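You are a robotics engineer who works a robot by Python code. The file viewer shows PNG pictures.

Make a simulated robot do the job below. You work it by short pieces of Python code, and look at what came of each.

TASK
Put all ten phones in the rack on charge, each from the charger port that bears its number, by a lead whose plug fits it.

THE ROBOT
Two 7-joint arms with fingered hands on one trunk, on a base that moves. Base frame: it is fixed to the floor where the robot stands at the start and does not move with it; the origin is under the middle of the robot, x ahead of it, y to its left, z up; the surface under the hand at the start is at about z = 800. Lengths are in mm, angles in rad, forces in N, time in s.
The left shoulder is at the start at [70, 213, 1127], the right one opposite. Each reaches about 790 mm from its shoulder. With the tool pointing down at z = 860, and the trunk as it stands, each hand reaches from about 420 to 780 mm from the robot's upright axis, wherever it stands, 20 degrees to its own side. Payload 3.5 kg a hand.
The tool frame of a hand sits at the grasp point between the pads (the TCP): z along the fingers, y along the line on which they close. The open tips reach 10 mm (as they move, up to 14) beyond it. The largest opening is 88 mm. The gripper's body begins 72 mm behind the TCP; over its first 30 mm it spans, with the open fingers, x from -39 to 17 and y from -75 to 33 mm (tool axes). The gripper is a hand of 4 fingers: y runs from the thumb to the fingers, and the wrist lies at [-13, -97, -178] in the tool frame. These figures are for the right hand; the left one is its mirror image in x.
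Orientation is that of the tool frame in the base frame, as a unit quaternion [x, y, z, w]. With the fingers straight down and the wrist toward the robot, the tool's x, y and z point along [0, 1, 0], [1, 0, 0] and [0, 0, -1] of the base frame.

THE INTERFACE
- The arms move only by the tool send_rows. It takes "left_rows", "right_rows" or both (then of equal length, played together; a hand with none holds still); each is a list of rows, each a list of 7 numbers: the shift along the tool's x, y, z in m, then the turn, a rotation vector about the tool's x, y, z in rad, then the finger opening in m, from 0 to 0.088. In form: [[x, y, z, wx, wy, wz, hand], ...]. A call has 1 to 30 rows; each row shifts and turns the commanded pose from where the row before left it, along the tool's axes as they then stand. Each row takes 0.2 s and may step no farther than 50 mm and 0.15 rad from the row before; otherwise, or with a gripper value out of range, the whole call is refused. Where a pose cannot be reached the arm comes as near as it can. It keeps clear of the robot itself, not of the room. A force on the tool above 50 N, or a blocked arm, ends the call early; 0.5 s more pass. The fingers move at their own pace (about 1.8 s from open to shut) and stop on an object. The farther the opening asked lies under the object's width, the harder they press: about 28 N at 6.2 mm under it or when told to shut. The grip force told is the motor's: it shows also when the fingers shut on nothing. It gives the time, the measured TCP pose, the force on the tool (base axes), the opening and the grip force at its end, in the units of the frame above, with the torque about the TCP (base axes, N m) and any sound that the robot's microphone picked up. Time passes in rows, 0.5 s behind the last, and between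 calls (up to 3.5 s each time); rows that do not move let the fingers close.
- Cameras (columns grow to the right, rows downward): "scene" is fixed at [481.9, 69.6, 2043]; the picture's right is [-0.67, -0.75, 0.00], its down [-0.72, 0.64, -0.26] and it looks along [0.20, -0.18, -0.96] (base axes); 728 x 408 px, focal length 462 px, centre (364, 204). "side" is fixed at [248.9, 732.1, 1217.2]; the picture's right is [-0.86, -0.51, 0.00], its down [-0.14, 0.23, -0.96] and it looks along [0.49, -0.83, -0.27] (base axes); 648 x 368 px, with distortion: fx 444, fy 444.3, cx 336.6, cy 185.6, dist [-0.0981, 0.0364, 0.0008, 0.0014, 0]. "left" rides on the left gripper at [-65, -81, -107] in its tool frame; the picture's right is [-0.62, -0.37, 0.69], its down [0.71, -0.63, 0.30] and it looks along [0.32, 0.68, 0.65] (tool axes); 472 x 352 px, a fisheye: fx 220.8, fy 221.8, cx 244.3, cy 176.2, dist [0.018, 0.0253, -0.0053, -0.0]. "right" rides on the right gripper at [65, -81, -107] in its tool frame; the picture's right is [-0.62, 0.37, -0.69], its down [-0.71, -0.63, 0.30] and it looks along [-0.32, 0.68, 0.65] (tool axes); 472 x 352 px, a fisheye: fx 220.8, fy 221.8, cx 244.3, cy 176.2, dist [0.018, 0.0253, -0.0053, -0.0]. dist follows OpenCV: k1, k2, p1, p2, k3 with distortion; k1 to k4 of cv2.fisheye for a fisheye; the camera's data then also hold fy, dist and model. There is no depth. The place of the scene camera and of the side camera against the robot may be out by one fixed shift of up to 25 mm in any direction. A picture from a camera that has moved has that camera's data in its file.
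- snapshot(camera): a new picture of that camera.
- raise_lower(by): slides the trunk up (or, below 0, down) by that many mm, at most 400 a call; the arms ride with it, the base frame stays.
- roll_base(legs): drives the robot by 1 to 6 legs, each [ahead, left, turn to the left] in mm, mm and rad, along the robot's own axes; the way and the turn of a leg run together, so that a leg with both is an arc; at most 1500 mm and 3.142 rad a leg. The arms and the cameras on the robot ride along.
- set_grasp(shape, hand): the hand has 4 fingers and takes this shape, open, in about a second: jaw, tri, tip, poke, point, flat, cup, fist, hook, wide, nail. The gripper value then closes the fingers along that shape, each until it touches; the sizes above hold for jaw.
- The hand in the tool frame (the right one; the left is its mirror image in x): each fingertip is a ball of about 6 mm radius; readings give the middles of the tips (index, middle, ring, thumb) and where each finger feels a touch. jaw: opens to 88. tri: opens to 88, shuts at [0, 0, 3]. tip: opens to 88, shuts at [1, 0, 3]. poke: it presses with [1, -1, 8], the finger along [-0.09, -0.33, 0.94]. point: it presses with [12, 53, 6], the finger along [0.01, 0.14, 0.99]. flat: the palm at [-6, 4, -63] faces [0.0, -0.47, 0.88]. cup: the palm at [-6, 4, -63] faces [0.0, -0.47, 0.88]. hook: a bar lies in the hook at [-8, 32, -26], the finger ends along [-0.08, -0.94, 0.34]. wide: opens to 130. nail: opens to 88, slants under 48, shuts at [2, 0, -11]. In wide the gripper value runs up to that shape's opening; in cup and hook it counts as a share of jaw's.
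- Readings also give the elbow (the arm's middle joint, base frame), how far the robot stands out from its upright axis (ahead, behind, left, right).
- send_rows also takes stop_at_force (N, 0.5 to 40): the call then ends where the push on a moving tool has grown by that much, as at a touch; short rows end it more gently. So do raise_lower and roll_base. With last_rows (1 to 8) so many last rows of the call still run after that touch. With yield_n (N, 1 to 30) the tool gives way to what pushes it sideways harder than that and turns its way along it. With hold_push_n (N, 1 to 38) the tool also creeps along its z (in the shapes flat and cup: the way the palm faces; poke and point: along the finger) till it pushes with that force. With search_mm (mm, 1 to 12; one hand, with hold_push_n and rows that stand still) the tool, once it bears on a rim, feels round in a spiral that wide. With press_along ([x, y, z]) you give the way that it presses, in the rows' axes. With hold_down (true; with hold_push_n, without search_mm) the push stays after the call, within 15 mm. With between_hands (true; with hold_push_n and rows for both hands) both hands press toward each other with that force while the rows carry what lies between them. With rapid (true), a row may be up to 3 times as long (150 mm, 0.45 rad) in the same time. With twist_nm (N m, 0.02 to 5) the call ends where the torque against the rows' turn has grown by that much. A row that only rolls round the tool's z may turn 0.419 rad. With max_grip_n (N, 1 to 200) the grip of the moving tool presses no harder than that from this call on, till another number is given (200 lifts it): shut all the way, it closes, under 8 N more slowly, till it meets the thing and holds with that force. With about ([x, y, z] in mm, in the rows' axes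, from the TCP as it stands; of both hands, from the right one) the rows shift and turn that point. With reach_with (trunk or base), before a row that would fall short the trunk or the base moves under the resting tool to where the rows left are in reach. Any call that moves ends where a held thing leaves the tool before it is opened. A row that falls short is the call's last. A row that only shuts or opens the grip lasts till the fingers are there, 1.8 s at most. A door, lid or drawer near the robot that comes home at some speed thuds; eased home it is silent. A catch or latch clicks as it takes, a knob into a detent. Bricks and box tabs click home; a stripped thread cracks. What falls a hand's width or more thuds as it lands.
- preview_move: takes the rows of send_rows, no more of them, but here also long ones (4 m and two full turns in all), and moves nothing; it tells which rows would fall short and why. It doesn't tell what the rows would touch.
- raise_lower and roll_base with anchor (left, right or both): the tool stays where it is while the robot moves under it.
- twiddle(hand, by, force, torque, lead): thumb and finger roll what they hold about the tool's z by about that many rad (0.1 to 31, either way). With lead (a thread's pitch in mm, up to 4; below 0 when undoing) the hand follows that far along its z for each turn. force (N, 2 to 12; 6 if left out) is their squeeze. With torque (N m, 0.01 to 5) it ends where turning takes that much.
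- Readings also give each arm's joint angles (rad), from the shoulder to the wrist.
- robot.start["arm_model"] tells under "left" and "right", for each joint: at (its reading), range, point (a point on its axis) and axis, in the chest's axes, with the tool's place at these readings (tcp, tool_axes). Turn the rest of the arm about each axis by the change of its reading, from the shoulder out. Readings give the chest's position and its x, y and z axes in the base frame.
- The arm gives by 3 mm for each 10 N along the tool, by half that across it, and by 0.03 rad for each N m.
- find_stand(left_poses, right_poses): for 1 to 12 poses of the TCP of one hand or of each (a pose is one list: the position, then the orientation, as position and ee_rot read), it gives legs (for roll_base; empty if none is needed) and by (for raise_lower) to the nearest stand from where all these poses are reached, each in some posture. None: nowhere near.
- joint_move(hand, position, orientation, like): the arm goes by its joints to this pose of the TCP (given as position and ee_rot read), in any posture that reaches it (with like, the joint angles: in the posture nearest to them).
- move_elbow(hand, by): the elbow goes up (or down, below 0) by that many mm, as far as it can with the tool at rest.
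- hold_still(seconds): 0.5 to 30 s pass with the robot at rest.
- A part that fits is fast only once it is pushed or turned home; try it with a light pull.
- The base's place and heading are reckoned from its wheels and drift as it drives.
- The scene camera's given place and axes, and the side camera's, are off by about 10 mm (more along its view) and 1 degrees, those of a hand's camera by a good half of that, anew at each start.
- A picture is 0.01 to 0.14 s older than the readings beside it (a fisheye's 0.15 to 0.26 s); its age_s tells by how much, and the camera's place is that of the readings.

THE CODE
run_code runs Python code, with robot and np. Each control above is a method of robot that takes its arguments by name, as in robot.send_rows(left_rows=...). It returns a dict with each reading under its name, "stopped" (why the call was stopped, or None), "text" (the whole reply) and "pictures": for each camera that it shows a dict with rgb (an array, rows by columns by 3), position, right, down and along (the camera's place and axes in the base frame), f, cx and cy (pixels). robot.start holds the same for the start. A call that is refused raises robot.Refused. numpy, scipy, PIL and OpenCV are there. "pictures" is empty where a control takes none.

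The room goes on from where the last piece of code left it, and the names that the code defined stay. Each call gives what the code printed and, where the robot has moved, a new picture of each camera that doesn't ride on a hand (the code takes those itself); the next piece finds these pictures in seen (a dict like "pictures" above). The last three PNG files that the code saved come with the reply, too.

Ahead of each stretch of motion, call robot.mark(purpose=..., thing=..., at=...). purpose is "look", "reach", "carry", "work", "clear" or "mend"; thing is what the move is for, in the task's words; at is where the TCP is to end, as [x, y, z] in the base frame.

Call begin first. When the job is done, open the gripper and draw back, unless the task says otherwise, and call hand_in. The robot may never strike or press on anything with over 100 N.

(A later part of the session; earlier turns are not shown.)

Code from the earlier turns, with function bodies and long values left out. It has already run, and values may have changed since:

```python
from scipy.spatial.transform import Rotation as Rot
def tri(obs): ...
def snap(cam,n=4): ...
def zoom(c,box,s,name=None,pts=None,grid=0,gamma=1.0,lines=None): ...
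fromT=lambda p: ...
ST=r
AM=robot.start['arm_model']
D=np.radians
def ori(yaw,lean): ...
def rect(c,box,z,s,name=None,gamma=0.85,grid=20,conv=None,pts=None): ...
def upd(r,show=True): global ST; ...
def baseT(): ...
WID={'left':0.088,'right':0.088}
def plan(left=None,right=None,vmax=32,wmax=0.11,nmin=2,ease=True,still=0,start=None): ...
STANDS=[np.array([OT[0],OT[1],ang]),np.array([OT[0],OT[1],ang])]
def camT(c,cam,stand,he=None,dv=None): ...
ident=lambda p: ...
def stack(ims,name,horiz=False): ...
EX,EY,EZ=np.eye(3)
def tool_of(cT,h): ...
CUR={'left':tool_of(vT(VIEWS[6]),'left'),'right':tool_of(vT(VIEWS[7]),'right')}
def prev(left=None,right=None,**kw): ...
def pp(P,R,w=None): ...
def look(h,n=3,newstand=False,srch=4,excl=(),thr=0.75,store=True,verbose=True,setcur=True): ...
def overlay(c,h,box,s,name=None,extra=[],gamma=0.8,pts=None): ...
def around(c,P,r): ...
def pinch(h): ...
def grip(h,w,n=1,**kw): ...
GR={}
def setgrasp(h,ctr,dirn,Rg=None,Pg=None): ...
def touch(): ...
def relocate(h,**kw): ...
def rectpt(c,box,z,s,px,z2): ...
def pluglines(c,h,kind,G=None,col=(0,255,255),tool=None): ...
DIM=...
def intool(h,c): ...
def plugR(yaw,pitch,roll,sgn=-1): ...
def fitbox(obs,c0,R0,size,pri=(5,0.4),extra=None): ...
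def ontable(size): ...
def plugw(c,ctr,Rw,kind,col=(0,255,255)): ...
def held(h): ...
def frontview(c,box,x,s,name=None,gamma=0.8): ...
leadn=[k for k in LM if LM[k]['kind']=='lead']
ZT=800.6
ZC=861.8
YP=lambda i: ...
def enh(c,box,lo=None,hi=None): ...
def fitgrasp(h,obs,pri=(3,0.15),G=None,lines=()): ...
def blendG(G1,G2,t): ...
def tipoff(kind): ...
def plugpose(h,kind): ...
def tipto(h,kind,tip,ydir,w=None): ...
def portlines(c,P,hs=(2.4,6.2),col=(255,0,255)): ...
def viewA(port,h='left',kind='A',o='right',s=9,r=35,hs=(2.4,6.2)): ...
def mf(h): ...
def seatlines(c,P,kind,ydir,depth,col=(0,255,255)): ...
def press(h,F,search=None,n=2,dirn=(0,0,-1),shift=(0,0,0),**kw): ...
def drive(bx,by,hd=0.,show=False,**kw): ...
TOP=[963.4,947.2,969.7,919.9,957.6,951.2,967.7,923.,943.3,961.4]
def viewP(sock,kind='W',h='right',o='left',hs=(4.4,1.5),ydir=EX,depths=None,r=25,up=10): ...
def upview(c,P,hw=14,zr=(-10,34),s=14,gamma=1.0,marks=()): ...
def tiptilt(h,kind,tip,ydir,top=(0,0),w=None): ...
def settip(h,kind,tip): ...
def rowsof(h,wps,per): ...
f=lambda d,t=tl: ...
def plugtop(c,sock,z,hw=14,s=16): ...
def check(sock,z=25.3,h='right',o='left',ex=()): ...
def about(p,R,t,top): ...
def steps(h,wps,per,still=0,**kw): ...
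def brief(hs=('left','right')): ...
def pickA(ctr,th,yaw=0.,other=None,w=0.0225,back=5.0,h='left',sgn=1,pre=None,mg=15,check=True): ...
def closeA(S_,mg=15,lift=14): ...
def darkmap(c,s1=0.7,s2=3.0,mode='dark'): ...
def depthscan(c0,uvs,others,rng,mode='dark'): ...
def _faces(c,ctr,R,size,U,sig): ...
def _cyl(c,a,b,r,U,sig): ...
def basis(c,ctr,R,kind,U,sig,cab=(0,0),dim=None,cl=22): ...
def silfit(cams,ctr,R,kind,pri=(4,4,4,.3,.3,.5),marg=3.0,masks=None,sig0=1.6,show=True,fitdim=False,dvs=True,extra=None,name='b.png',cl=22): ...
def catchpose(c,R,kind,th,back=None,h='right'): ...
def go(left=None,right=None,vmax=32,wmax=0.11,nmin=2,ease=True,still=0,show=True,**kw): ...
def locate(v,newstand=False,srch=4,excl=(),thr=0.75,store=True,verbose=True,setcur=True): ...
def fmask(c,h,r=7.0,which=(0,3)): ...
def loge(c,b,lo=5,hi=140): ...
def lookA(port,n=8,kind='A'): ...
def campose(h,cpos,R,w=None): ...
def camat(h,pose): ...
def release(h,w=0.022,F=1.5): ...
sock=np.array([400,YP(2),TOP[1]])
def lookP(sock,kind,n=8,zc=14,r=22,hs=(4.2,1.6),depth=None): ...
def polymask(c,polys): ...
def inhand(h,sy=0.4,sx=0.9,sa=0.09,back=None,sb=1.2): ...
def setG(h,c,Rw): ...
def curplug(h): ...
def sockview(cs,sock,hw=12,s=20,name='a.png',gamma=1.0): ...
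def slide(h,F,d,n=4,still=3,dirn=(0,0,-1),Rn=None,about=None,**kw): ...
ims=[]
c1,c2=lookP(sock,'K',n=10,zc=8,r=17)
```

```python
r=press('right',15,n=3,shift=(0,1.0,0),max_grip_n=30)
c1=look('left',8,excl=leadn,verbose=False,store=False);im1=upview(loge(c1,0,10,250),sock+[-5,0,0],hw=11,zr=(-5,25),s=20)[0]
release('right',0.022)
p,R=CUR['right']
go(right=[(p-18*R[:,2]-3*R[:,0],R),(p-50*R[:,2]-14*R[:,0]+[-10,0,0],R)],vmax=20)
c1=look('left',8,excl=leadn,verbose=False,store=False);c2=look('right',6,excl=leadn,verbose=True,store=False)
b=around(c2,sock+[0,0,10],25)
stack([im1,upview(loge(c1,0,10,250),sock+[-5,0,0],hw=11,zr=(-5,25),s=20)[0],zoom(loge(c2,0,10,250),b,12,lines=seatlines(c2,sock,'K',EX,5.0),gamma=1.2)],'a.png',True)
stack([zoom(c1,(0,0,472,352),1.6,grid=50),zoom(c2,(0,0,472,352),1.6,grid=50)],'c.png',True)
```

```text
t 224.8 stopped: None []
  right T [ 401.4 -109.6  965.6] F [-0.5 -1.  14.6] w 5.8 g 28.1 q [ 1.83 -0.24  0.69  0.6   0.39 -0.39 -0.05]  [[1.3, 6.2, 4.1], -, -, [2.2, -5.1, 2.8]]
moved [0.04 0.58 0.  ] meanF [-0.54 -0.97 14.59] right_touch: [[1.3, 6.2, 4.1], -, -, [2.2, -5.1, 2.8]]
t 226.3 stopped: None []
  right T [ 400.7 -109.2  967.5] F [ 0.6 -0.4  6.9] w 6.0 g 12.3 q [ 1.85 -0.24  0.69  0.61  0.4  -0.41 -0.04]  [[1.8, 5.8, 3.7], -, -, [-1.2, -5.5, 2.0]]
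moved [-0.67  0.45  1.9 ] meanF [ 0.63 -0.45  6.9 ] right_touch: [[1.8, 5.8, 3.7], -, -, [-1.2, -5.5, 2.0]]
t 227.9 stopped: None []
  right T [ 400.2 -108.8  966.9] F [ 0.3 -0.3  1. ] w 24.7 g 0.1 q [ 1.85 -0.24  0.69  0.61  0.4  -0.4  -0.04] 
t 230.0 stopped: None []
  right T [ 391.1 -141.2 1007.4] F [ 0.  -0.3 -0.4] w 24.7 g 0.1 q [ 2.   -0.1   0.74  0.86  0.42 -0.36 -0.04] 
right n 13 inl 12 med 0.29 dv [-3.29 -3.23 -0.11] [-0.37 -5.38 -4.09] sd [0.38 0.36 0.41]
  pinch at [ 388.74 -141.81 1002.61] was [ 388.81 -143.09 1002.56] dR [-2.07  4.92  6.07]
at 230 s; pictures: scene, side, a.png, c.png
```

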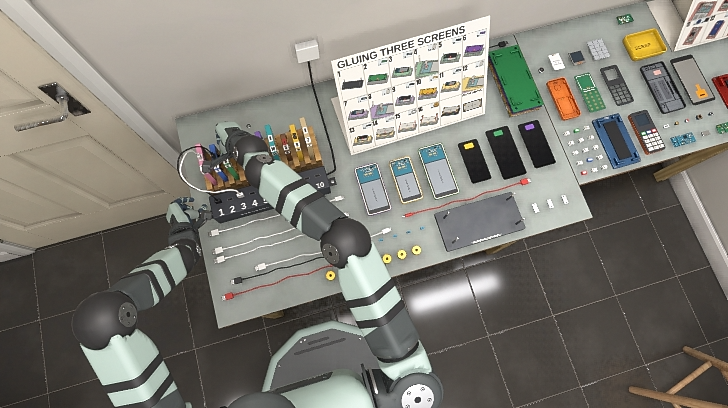

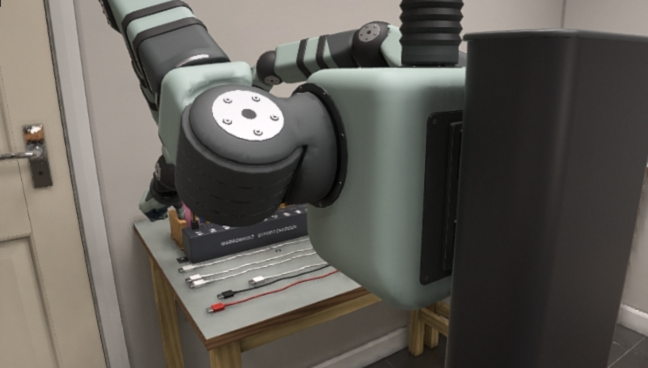

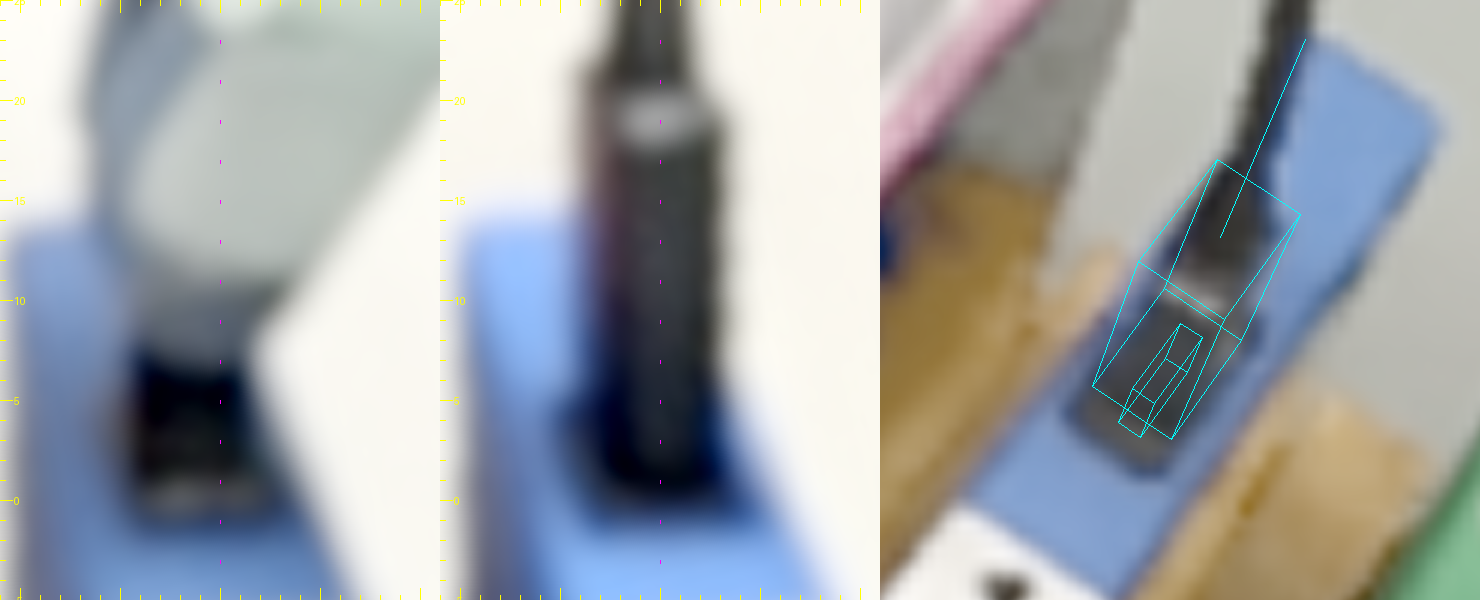

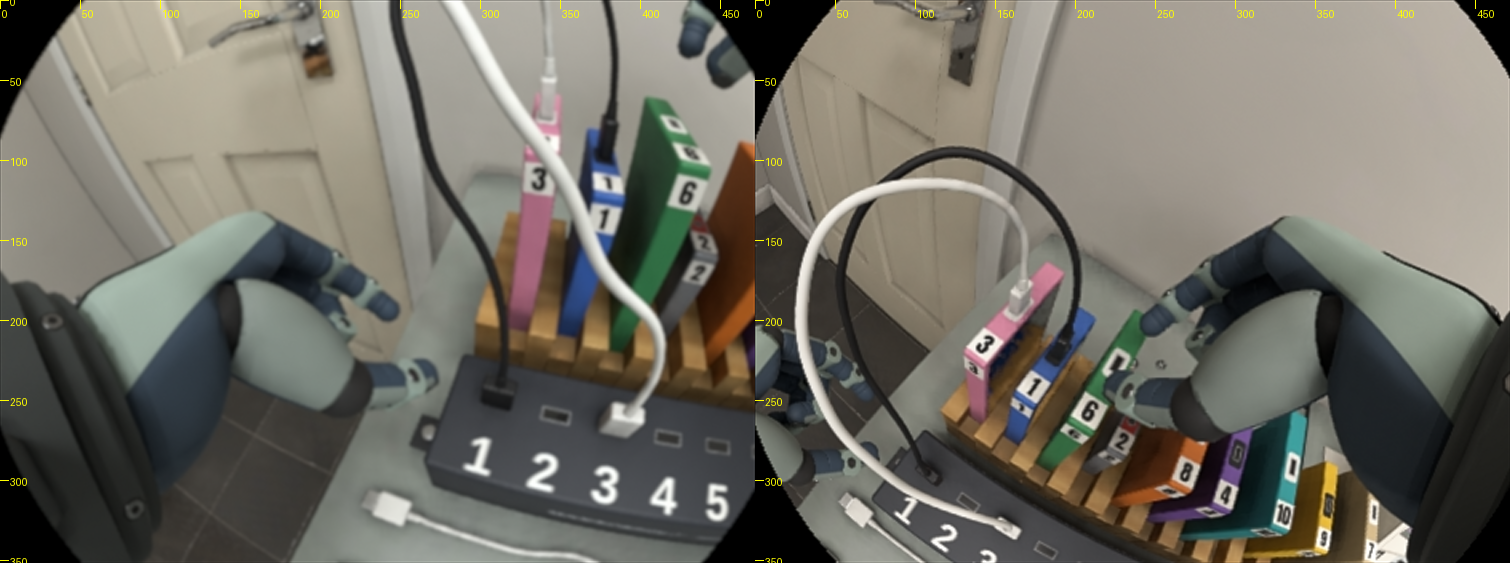

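```python
print([l for l in ST['text'].split('\n') if 'stands out' in l or 'trunk' in l], np.array(AM['left']['range']).round(2).tolist())
def prevat(base,left=None,right=None,quiet=False):
    off=np.r_[np.array(base,float)-baseT()[:2],0]
    sh=lambda w:None if w is None else [(np.asarray(x[0])-off,*x[1:]) for x in w]
    st={h:(*CUR[h],WID[h]) for h in CUR};rows,_=plan(sh(left),sh(right),vmax=48,wmax=0.145,ease=False,start=st);n=len(next(iter(rows.values())))
    if n>30:
        k=int(np.ceil(n/30))
        def merge(rr):
            out=[]
            for i in range(0,len(rr),k):
                p=np.zeros(3);R=Rot.identity()
                for x in rr[i:i+k]: p=p+R.apply(x[:3]);R=R*Rot.from_rotvec(x[3:6])
                out.append([*map(float,p),*map(float,R.as_rotvec()),x[6]])
            return out
        rows={h:merge(v) for h,v in rows.items()}
    r=robot.preview_move(**rows);t=[l for l in r['text'].split('\n') if 'fingertips at' not in l]
    if not quiet: print(base,n,t)
    return 'every row' in r['text']
GA=(np.array([3.7,-0.7,7.4]),GR['left'][1]);GR['left']=GA
port=np.array([308,YP(2),ZC]);sock=np.array([400,YP(4),TOP[3]])
for base in [(-290,-290),(-300,-300),(-320,-290),(-290,-270),(-290,-315)]:
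    prevat(base,left=[pp([150,-30,900],ori(D(10),D(10))),pp([68,-46,850],ori(0,D(32))),pp([68,-46,805],ori(0,D(36)))])
    prevat(base,left=[tipto('left','A',port+[-40,0,30],EY),tipto('left','A',port+[0,0,-12],EY)])
    prevat(base,right=[pp(sock+[0,0,80],ori(0,D(-5))),pp(sock+[0,0,12],ori(0,D(-5)))])
```

```text
['trunk travel left (down, up): [-693.0, 147.0]', 'stands out: [734.0, 265.0, 296.0, 272.0]'] [[-1.15, 2.97], [-0.4, 2.57], [-2.57, 2.57], [0.03, 2.51], [-1.47, 1.47], [-2.01, 2.01], [-3.0, 3.0]]
(-290, -290) 11 ['left hand would fall short: row 9 (row 9: joint 4 at its end (1 is at the shoulder); short by 11.0 mm and 0.035 rad; another posture of the arm reaches the last pose; with reach_with the robot looks for a place from which the rows are in reach)']
(-290, -290) 9 ['every row is in reach']
(-290, -290) 7 ['right hand would fall short: row 2, 3, 4, 5, 6, 7 (row 2: joint 2 at its end (1 is at the shoulder); short by 6.0 mm and 0.035 rad; no clear posture reaches the last pose from here; it does with the base 71.0 mm ahead and 71.0 to the left; it does with the tool turned by [0.175, -0.489, 0.035] rad about the base axes; with reach_with the robot looks for a place from which the rows are in reach)']
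(-300, -300) 11 ['every row is in reach']
(-300, -300) 9 ['every row is in reach']
(-300, -300) 7 ["right hand would fall short: row 2, 3, 4, 5, 6, 7 (row 2: the arm would meet the robot's body; short by 12.0 mm and 0.052 rad; no clear posture reaches the last pose from here; it does with the base 71.0 mm ahead and 71.0 to the left; with reach_with the robot looks for a place from which the rows are in reach)"]
(-320, -290) 11 ['every row is in reach']
(-320, -290) 9 ['every row is in reach']
(-320, -290) 7 ["right hand would fall short: row 2, 3, 4, 5, 6, 7 (row 2: the arm would meet the robot's body; short by 13.0 mm and 0.07 rad; no clear posture reaches the last pose from here; it does with the base 71.0 mm ahead and 71.0 to the left; with reach_with the robot looks for a place from which the rows are in reach)"]
(-290, -270) 11 ['left hand would fall short: row 9 (row 9: joint 4 at its end (1 is at the shoulder); short by 6.0 mm and 0.017 rad; another posture of the arm reaches the last pose; with reach_with the robot looks for a place from which the rows are in reach)']
(-290, -270) 9 ['every row is in reach']
(-290, -270) 7 ['right hand would fall short: row 3, 4, 5, 6, 7 (row 3: joint 2 at its end (1 is at the shoulder); short by 10.0 mm and 0.105 rad; no clear posture reaches the last pose from here; it does with the base 71.0 mm ahead and 71.0 to the left; it does with the tool turned by [0.175, -0.489, 0.035] rad about the base axes; with reach_with the robot looks for a place from which the rows are in reach)']
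(-290, -315) 11 ['left hand would fall short: row 9, 10 (row 9: joint 4 at its end (1 is at the shoulder); short by 14.0 mm and 0.052 rad; another posture of the arm reaches the last pose; with reach_with the robot looks for a place from which the rows are in reach)']
(-290, -315) 9 ['every row is in reach']
(-290, -315) 7 ["right hand would fall short: row 2, 3, 4, 5, 6, 7 (row 2: the arm would meet the robot's body; short by 14.0 mm and 0.052 rad; no clear posture reaches the last pose from here; it does with the base 71.0 mm ahead and 71.0 to the left; with reach_with the robot looks for a place from which the rows are in reach)"]
at 230 s; pictures: scene, side
```

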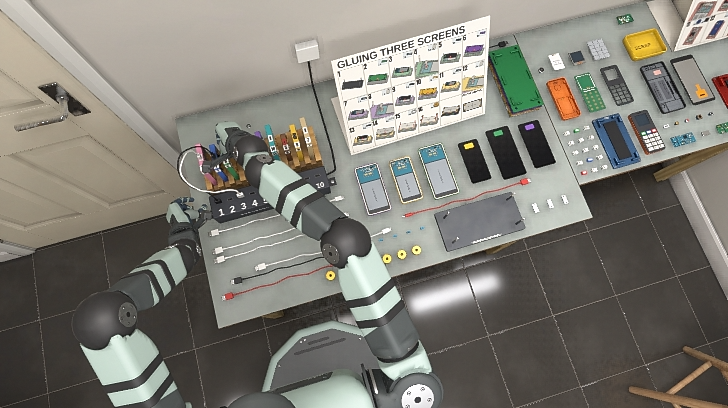

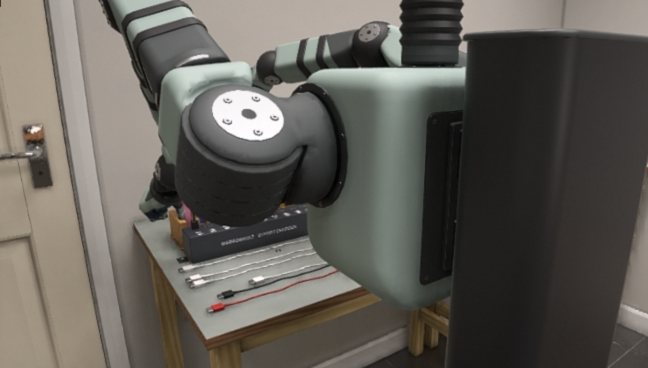

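```python
tgt=np.array([-335,-292.]);off=np.r_[tgt-baseT()[:2],0];print(off)
ctrA=np.array([67.9,-41.])
wl=[pp([250,-10,905],ori(D(35),D(-22)),0.0235),pp(np.array([68,-55,865])-off,ori(0,D(22)),0.0225)]
wr=[pp([300,-205,1000],ori(0,D(20)),0.026),pp(np.array([85,-390,905])-off,ori(0,D(14)),0.026)]
r=prev(left=wl,right=wr)
ok=prevat(tgt,right=[pp([85,-390,905],ori(0,D(14))),pp([75,-260,822],ori(0,D(20))),pp([75,-200,822],ori(0,D(40))),pp([75,-230,822],ori(0,D(-10)))])
if 'every row' in r['text']:
    robot.mark(purpose='reach',thing='big plug of the red lead for phone 2',at=fromT([68,-46,ZT+4]).tolist())
    go(left=wl,right=wr,vmax=36,wmax=0.12)
    drive(*tgt);cR=relocate('right',excl=leadn);cL=look('left',4,excl=leadn)
    stack([zoom(cL,(0,0,472,352),1.6,grid=50),zoom(cR,(0,0,472,352),1.6,grid=50)],'c.png',True)
    L=plugw(cL,np.array([*ctrA,ZT+3.8]),plugR(0,0,0,1),'A');b=around(cL,[*ctrA,ZT+4],30);zoom(cL,b,10,'a.png',lines=L,grid=10)
```

```text
[-29.54 -93.49   0.  ]
14 ['every row is in reach']
[-335. -292.] 34 ['every row is in reach']
t 233.8 stopped: None []
  left T [100.7  39.8 870.6] F [ 0.5 -0.4 -0.3] w 20.8 g 0.1 q [ 2.41 -0.19  0.23  2.45  0.59  0.56  0.36] 
  right T [ 116.9 -297.   911.8] F [0.6 0.2 0.8] w 27.9 g 0.0 q [2.39 0.41 0.63 2.41 0.58 0.51 0.2 ] 
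drive: stopped None baseT [-334.51 -288.33    0.  ] []
right n 29 inl 29 med 0.11 dv [-2.27 -3.42 -0.39] [-0.17 -1.56 -1.74] sd [0.28 0.33 0.28]
baseT [-336.67 -291.15   -0.  ]
  pinch at [  85.97 -392.89  907.14] was [  88.93 -390.24  905.72] dR [ 1.54 -2.37 -1.69]
left n 10 inl 10 med 0.24 dv [ 0.33 -1.03  0.1 ] [ 0.05 -3.16  1.03] sd [0.67 0.58 0.5 ]
  pinch at [ 68.17 -56.31 867.14] was [ 68.84 -56.73 865.48] dR [-0.14 -1.4  -0.51]
at 236 s; pictures: scene, side, c.png, a.png
```

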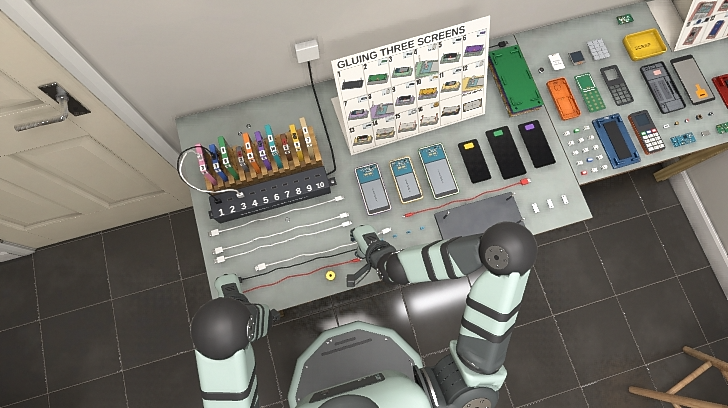

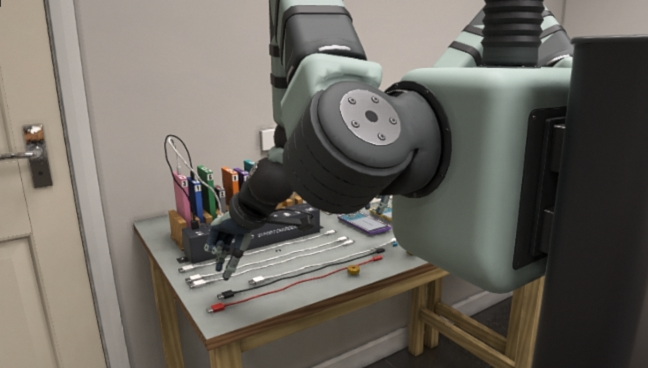

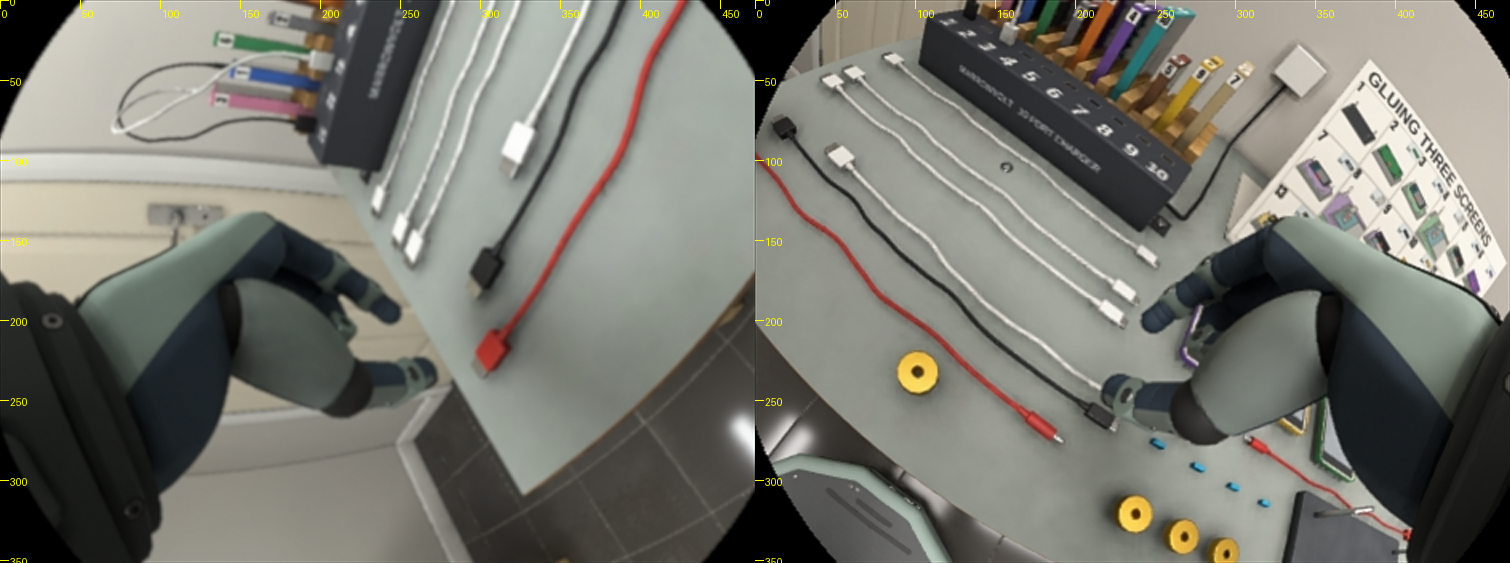

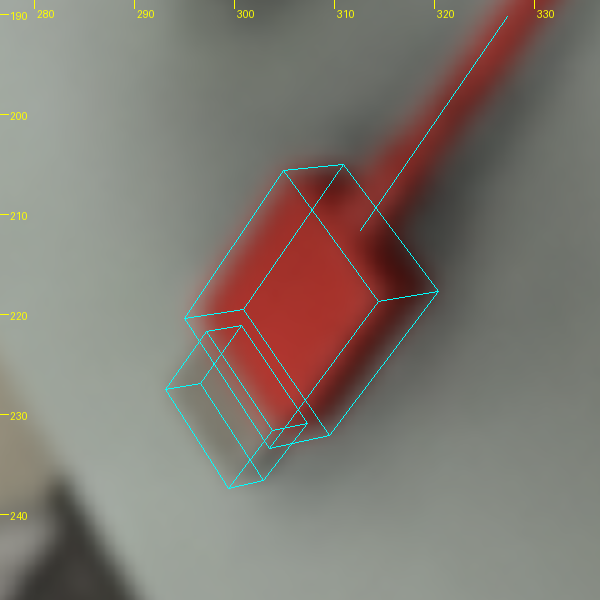

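```python
sS=camT(snap('side',5),'side',STANDS[0]);cL=look('left',6,excl=leadn,store=False,verbose=False);cR=look('right',8,excl=leadn,store=False,verbose=False)
def flat(hz): return lambda c,R:[(c[2]-ZT-hz)/0.1,R[2,2]/0.01,R[2,1]/0.01]
cA,RA=silfit([(cL,1),(sS,0.5)],np.array([*ctrA,ZT+3.8]),plugR(0,0,0,1),'A',fitdim=True,extra=flat(3.7),name='a.png')
DIM['R']=((8,8,20),(2.4,2.4,9))
cP,RP=silfit([(cR,1)],np.array([69,-390,ZT+4]),plugR(0,0,0,-1),'R',fitdim=True,extra=flat(3.8),name='b.png',pri=(2,4,4,.3,.3,.01))
b=around(cR,cP,18);zoom(cR,b,20,'c.png',grid=5)
```

```text
ctr [ 67.29 -41.57 804.28] axis [-0.02  1.   -0.  ] width dir [1.   0.02 0.  ] 
 q [-0.12 -0.61 -0.57] [ 1.03 -0.15 -0.17] sd [0.1  0.16 0.19] [0.68 0.51 0.51] dim [ 7.   14.93 19.1 ] px [-0.01  0.01  0.01 -0.02] cost 99.5
ctr [  66.25 -390.68  804.4 ] axis [-0.06 -1.   -0.  ] width dir [-1.    0.06  0.  ] 
 q [-0.2   2.75  0.68] [-3.39 -0.08  0.  ] sd [0.1  0.16 0.22] [0.57 0.57 0.41] dim [ 8.88  8.   20.35] px [ 0. -0.] cost 106.9
at 236 s; pictures: a.png, b.png, c.png
```

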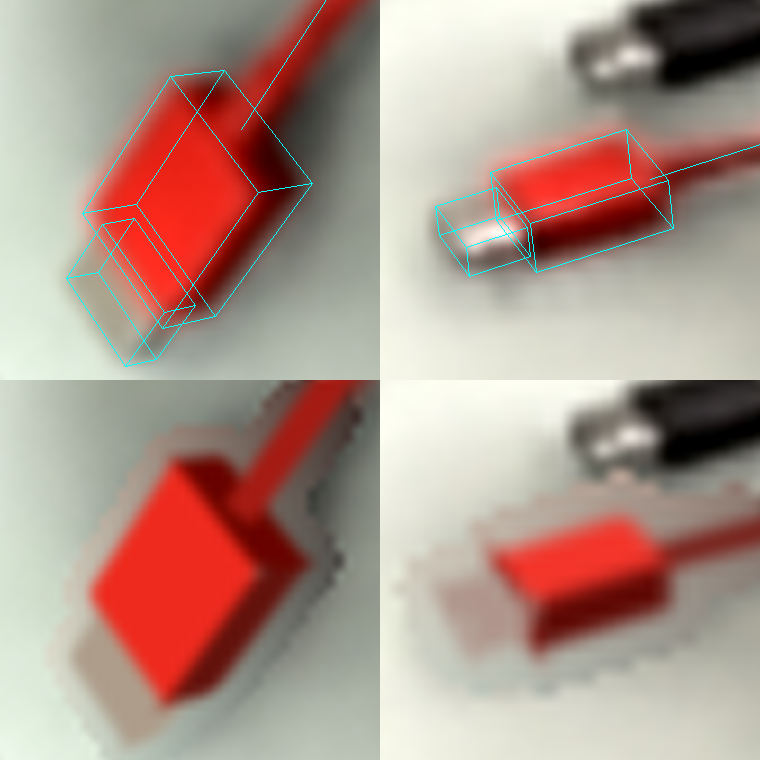

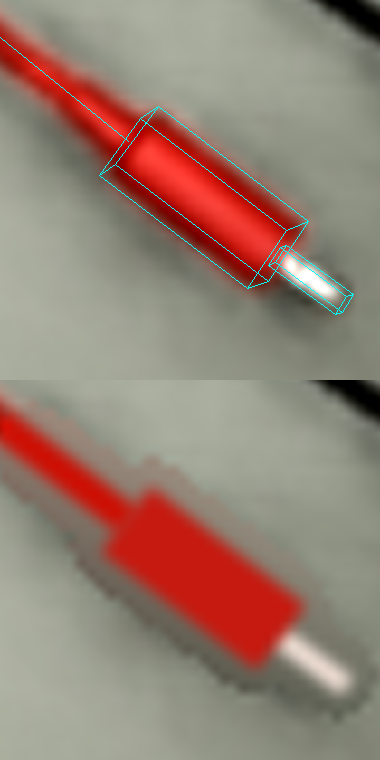

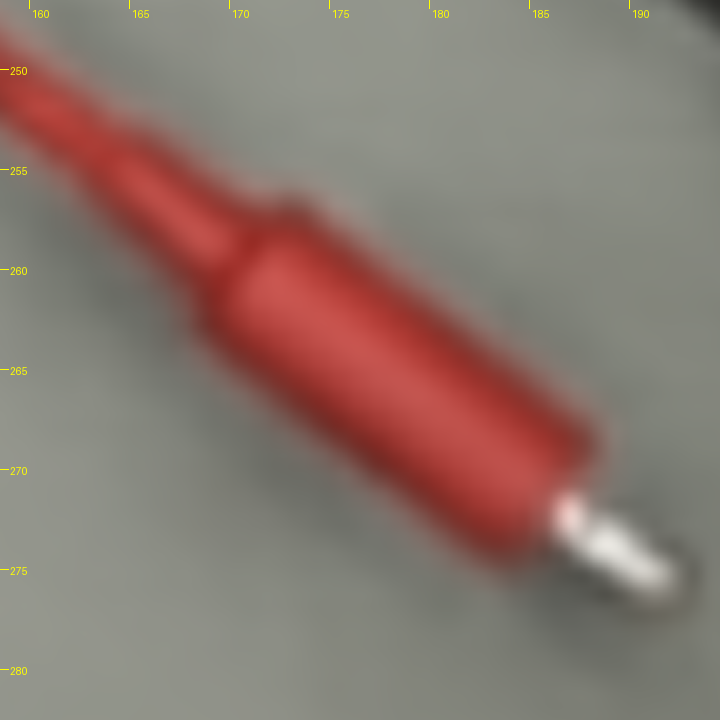

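```python
DIM['R']=((9,9,20),(3.3,3.3,8));DIM['A']=((7.2,15.1,19.2),(4.5,12,8.5))
S_=pickA(cA[:2],D(36),yaw=D(1),back=5.6)
```

```text
5 ['every row is in reach']
t 236.8 stopped: None []
  left T [ 70.4 -50.  821.2] F [-0.5  0.8  0.3] w 20.8 g 0.0 q [ 2.07 -0.34  0.31  2.29  1.02  0.47  0.61] 
left n 5 inl 5 med 0.39 dv [0.13 0.85 2.45] [-1.61 -3.91  2.71] sd [0.84 0.62 0.51]
  pinch at [ 67.53 -46.01 818.62] was [ 67.39 -47.17 817.6 ] dR [-1.63  0.28  1.44]
at 237 s; pictures: scene, side, a.png
```

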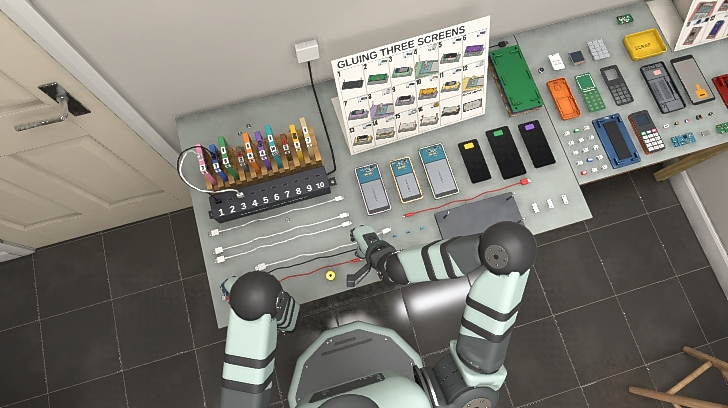

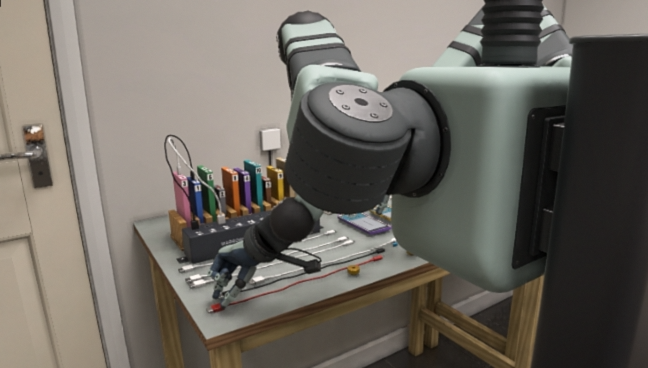

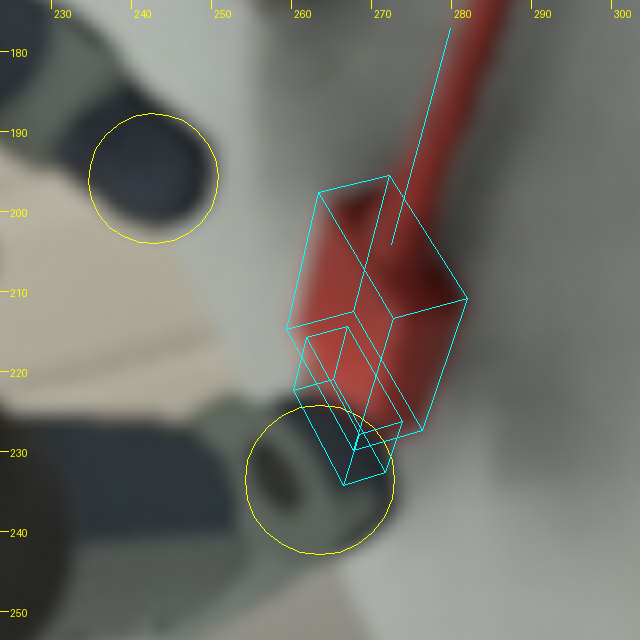

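```python
closeA(S_,mg=15,lift=14);print(ST['left_fingertips'])
```

```text
t 238.4 stopped stopped in row 5 (left hand): the force  [] cmd [ -0.14  -1.16 -15.02] read [ -0.94  -0.36 -11.4 ] F [-0.31 -0.04 -0.7 ] g 0.0 None
touch at 6.651419517401678
t 239.9 stopped: None []
  left T [ 69.4 -50.3 810. ] F [-0.3 -0.1  0.4] w 11.2 g 6.9 q [ 1.99 -0.25  0.38  2.25  1.16  0.5   0.61]  [[-1.5, 6.9, 4.0], -, -, [-1.1, -8.7, 2.4]]
t 240.7 stopped None [] cmd [ 0.  0. 14.] read [-0.22 -0.45 13.5 ] F [ 0.45 -0.   -0.5 ] g 6.2 left_touch: [[-1.5, 6.7, 4.0], -, -, [-1.5, -9.6, 2.8]]
[[-0.8, 9.9, 4.0], [7.0, -2.9, -48.7], [21.2, -4.6, -54.6], [-1.6, -14.4, 2.8]]
at 241 s; pictures: scene, side, b.png
```

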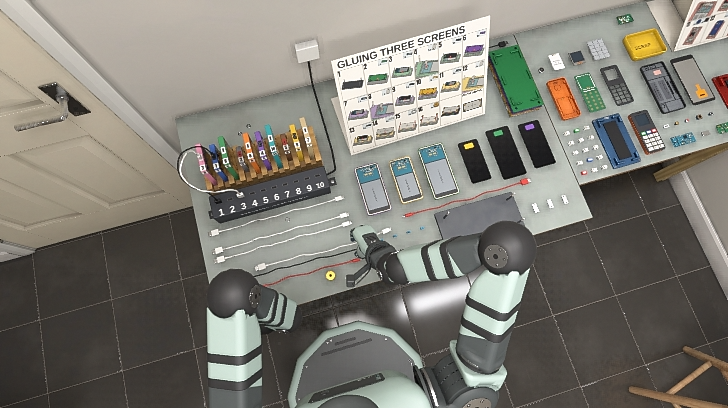

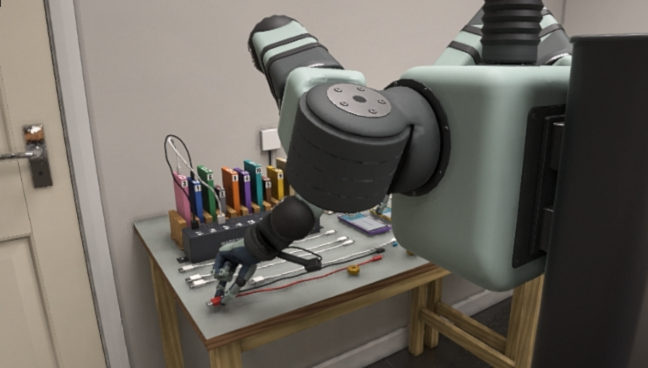

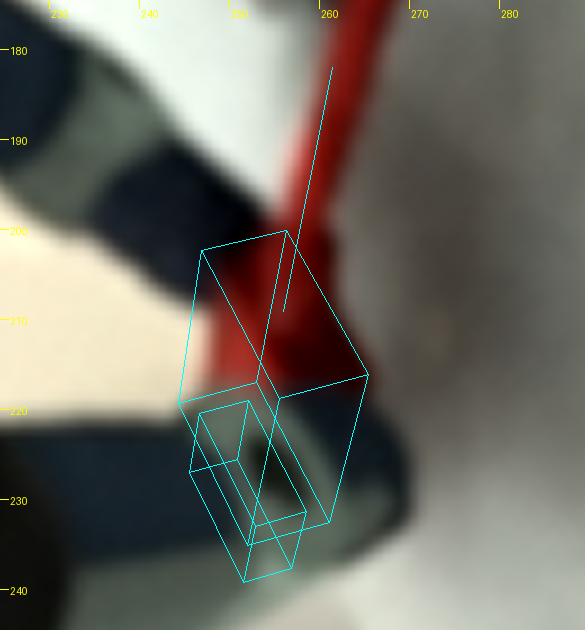

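```python
t,_=plugpose('left','A');o,Rp=GR['left'];GR['left']=(o-1.3*Rp[:,0]*np.sign(Rp[2,0]*-1),Rp);print(o,GR['left'][0])
wl=[pp([70,-70,900],ori(0,D(28))),pp([76,-120,1010],ori(0,D(15))),pp([78,-150,1070],ori(0,D(9))),pp([78,-155,1092],ori(0,D(8)))]
r=prev(left=wl)
if 'every row' in r['text']:
    robot.mark(purpose='carry',thing='red lead for phone 2',at=fromT(wl[-1][0]).tolist())
    go(left=wl,vmax=20,wmax=0.08)
    r=robot.set_grasp(shape='tri',hand='right');upd(r,False);WID['right']=0.088;print(ST['right_fingertips'],ST['right_width'])
    sS=camT(snap('side',4),'side',STANDS[0]);sC=camT(snap('scene',4),'scene',STANDS[0]);cL=look('left',4,excl=leadn,store=False);cR=look('right',4,excl=leadn,store=False)
    stack([zoom(cL,(0,0,472,352),1.6,grid=50),zoom(cR,(0,0,472,352),1.6,grid=50)],'c.png',True)
```

```text
[ 3.47 -0.7   8.55] [ 2.71 -0.7   9.6 ]
11 ['every row is in reach']
t 244.5 stopped: None []
  left T [  80.3 -156.8 1095.8] F [0.4 0.3 0. ] w 11.4 g 6.7 q [ 2.78  0.44  1.04  2.25  1.18 -0.24  0.04]  [[-1.2, 7.1, 2.4], -, -, [-1.0, -8.7, 1.4]]
[[7.0, 46.7, 2.5], [-7.7, 47.0, 4.1], [-21.1, -6.0, -47.2], [0.2, -49.4, 2.4]] 81.9
left n 30 inl 29 med 0.19 dv [ 1.26  0.81 -0.01] [-0.28  0.89  2.69] sd [0.58 0.57 0.52]
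  pinch at [  79.27 -153.3  1091.29] was [  78. -155. 1092.] dR [ 7.3   0.06 -1.55]
right n 28 inl 28 med 0.15 dv [ 0.96  2.05 -0.87] [-0.74 -0.2   0.84] sd [0.28 0.31 0.28]
  pinch at [  86.53 -390.88  907.16] was [  85.96 -392.89  907.15] dR [-1.49  0.71  1.1 ]
at 246 s; pictures: scene, side, c.png
```

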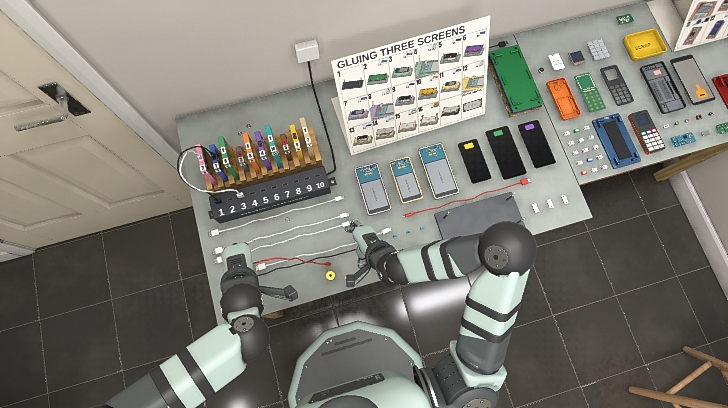

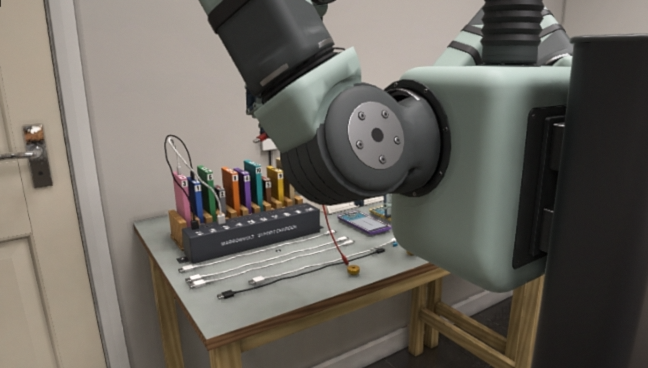

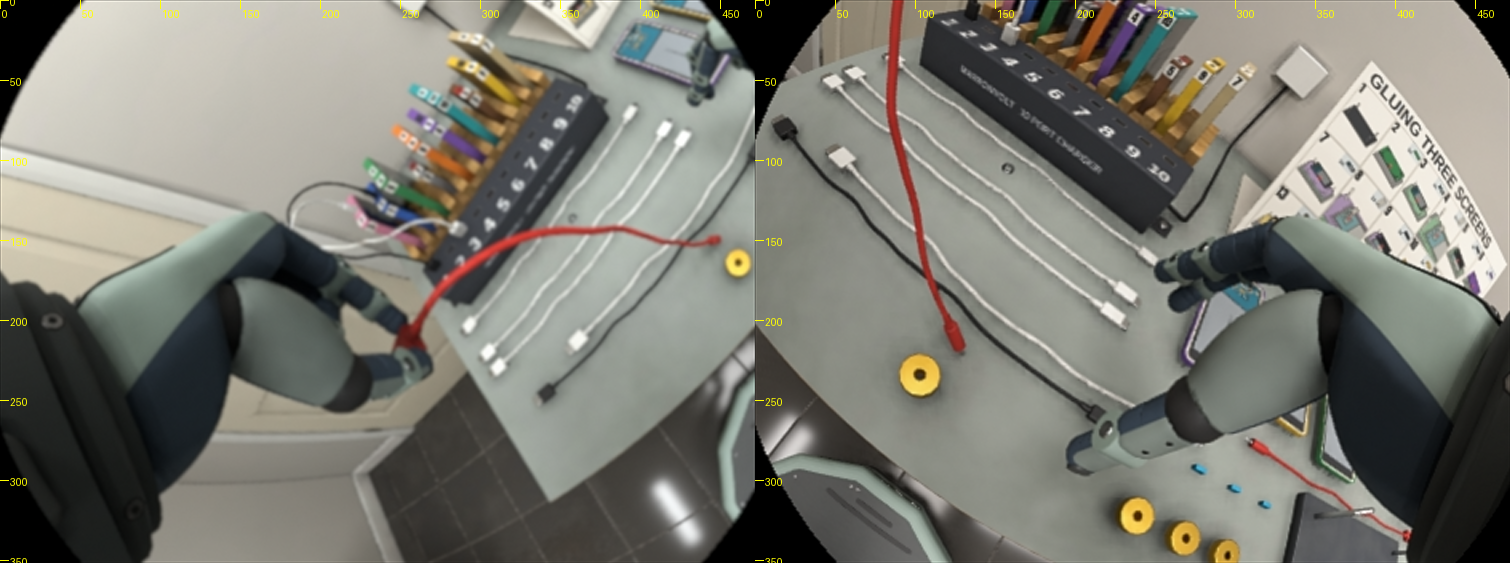

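```python
def axisR(z,y=EX):
    z=np.array(z,float);z/=np.linalg.norm(z);y=np.array(y,float)-z*(z@y);y/=np.linalg.norm(y);return np.array([np.cross(y,z),y,z]).T
P0,e=tri([(cR,(124,210)),(cL,(446,150)),(sC,(328,263.5))]);print(P0,e)
cP,RP=silfit([(cR,1),(cL,0.7),(sC,0.5)],P0,axisR([0,-0.45,-0.9]),'R',pri=(4,4,4,.3,.3,.01),extra=lambda c,R:[((c+R[:,2]*tipoff('R'))[2]-801.4)/0.3])
print('tip',cP+RP[:,2]*tipoff('R'))
```

```text
[  75.27 -314.46  815.92] [array([0.1, 0.5]), array([-0. , -0.4]), array([-0.3,  0.1])]
ctr [  75.47 -314.35  817.15] axis [-0.06 -0.47 -0.88] width dir [ 1.   -0.03 -0.06] 
 q [-0.45  0.21 -1.15] [ 3.71 -1.36  0.  ] sd [0.28 0.2  0.29] [0.83 1.23 0.57] dim [ 9.  9. 20.] px [-0.07  0.01 -0.02 -0.11  0.   -0.02] cost 59.9
tip [  74.31 -322.76  801.28]
at 246 s; pictures: b.png
```

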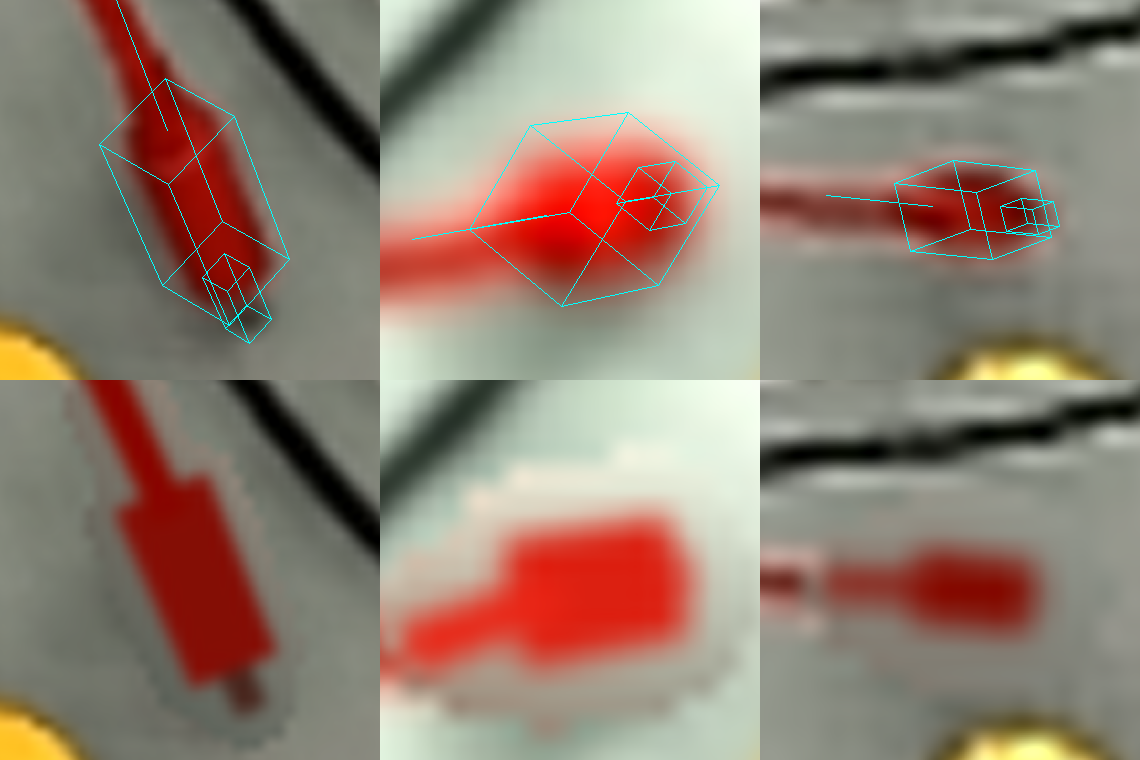

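```python
wl=[pp([79,-118,1096],ori(0,D(8)))]
wr=[pp([77,-322,848],ori(0,D(-2)),0.024)]
r=prev(left=wl,right=wr,vmax=12)
if 'every row' in r['text']:
    robot.mark(purpose='reach',thing='round plug of the red lead',at=fromT([76,-280,822]).tolist())
    go(left=wl,right=wr,vmax=12,still=3);print(ST['right_fingertips'])
    sS=camT(snap('side',4),'side',STANDS[0]);sC=camT(snap('scene',4),'scene',STANDS[0]);cL=look('left',4,excl=leadn,store=False);cR=look('right',6,excl=leadn,store=False)
    stack([zoom(cL,(0,0,472,352),1.6,grid=50),zoom(cR,(0,0,472,352),1.6,grid=50)],'c.png',True)
```

```text
10 ['every row is in reach']
t 249.4 stopped: None []
  left T [  78.7 -122.7 1100.6] F [-0.1 -0.  -0.2] w 11.4 g 6.7 q [ 2.82  0.56  0.99  2.28  1.19 -0.24 -0.05]  [[-0.7, 6.9, 2.8], -, -, [-1.5, -9.4, 2.6]]
  right T [  75.4 -324.7  852.9] F [-0.2  0.3  0.3] w 24.9 g 0.1 q [ 2.24 -0.22  0.77  2.19  0.89  0.4   0.66] 
[[6.6, 17.8, 2.4], [-6.7, 17.6, 3.8], [-21.1, -6.0, -47.2], [-0.4, -18.3, 1.7]]
left n 31 inl 30 med 0.15 dv [ 0.33  1.34 -0.57] [-0.18 -0.29  1.81] sd [0.62 0.63 0.56]
  pinch at [  77.9  -118.97 1095.35] was [  79. -118. 1096.] dR [-0.73  3.07 -2.14]
right n 16 inl 16 med 0.17 dv [ 2.1   1.96 -0.21] [1.98 1.49 1.17] sd [0.3  0.27 0.34]
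  pinch at [  76.57 -322.56  848.24] was [  77. -322.  848.] dR [ 0.15 -3.96 -1.06]
at 249 s; pictures: scene, side, c.png
```

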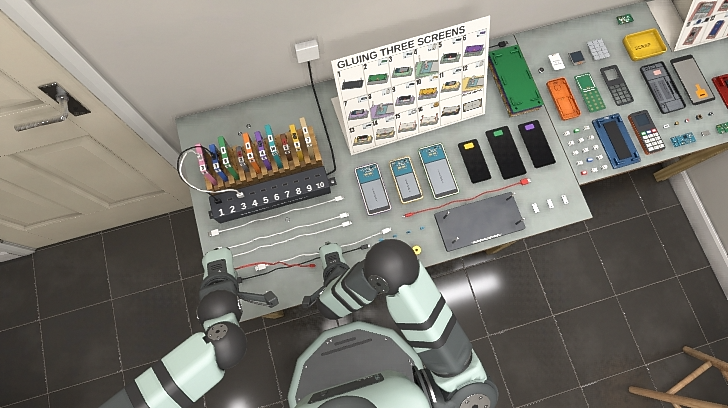

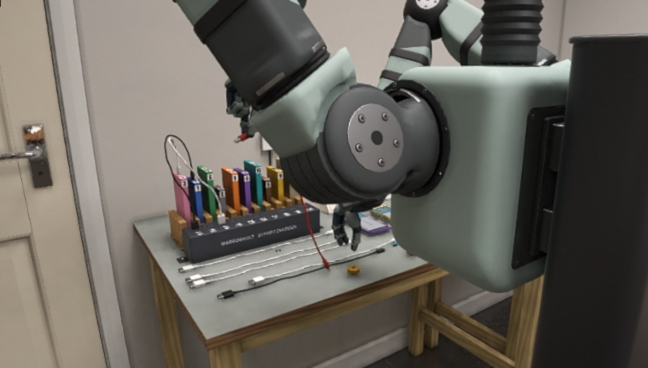

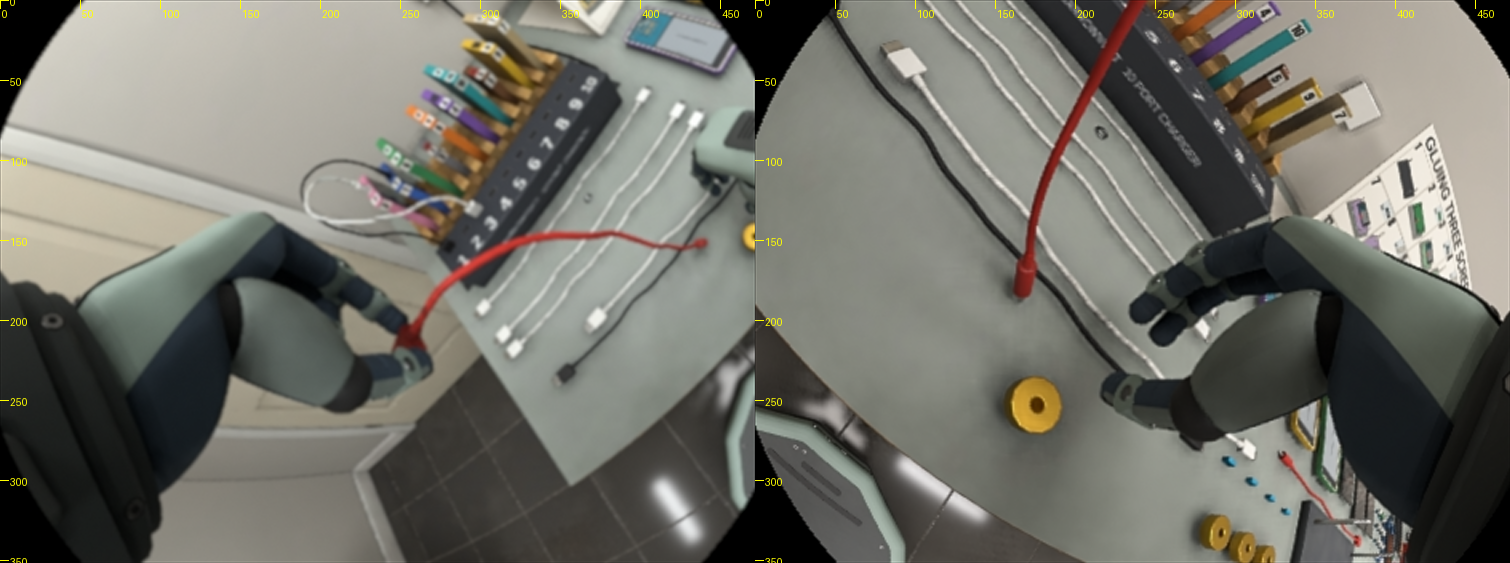

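```python
P0,e=tri([(cR,(168.5,174)),(cL,(437.5,152)),(sS,(326,264.5))]);print(P0,e)
cP,RP=silfit([(cR,1),(cL,0.7),(sS,0.7)],P0,axisR([0,-0.4,-0.9]),'R',pri=(4,4,4,.3,.3,.01),extra=lambda c,R:[((c+R[:,2]*tipoff('R'))[2]-801.4)/0.3])
print('tip',cP+RP[:,2]*tipoff('R'))
print(depthscan(cR,[(171,155),(174,135),(181,112),(193,88),(208,60),(224,30)],[sS,cL,sC],(60,220),'red').round(0))
```

```text
[  83.01 -272.87  816.43] [array([-1.5,  0.3]), array([ 0.1, -0.7]), array([-0.2, -0.2])]
ctr [  82.77 -272.81  817.94] axis [-0.02 -0.39 -0.92] width dir [ 1.   -0.01 -0.02] 
 q [-0.57 -0.24 -1.41] [ 1.09  1.19 -0.  ] sd [0.13 0.23 0.27] [0.95 0.57 0.57] dim [ 9.  9. 20.] px [-0.04 -0.01 -0.01 -0.07  0.05 -0.03] cost 215.4
tip [  82.43 -279.78  801.35]
[[  82. -264.  838.]
 [  83. -256.  851.]
 [  82. -249.  869.]
 [  82. -244.  885.]
 [  84. -239.  901.]
 [  82. -235.  916.]]
at 249 s; pictures: b.png
```

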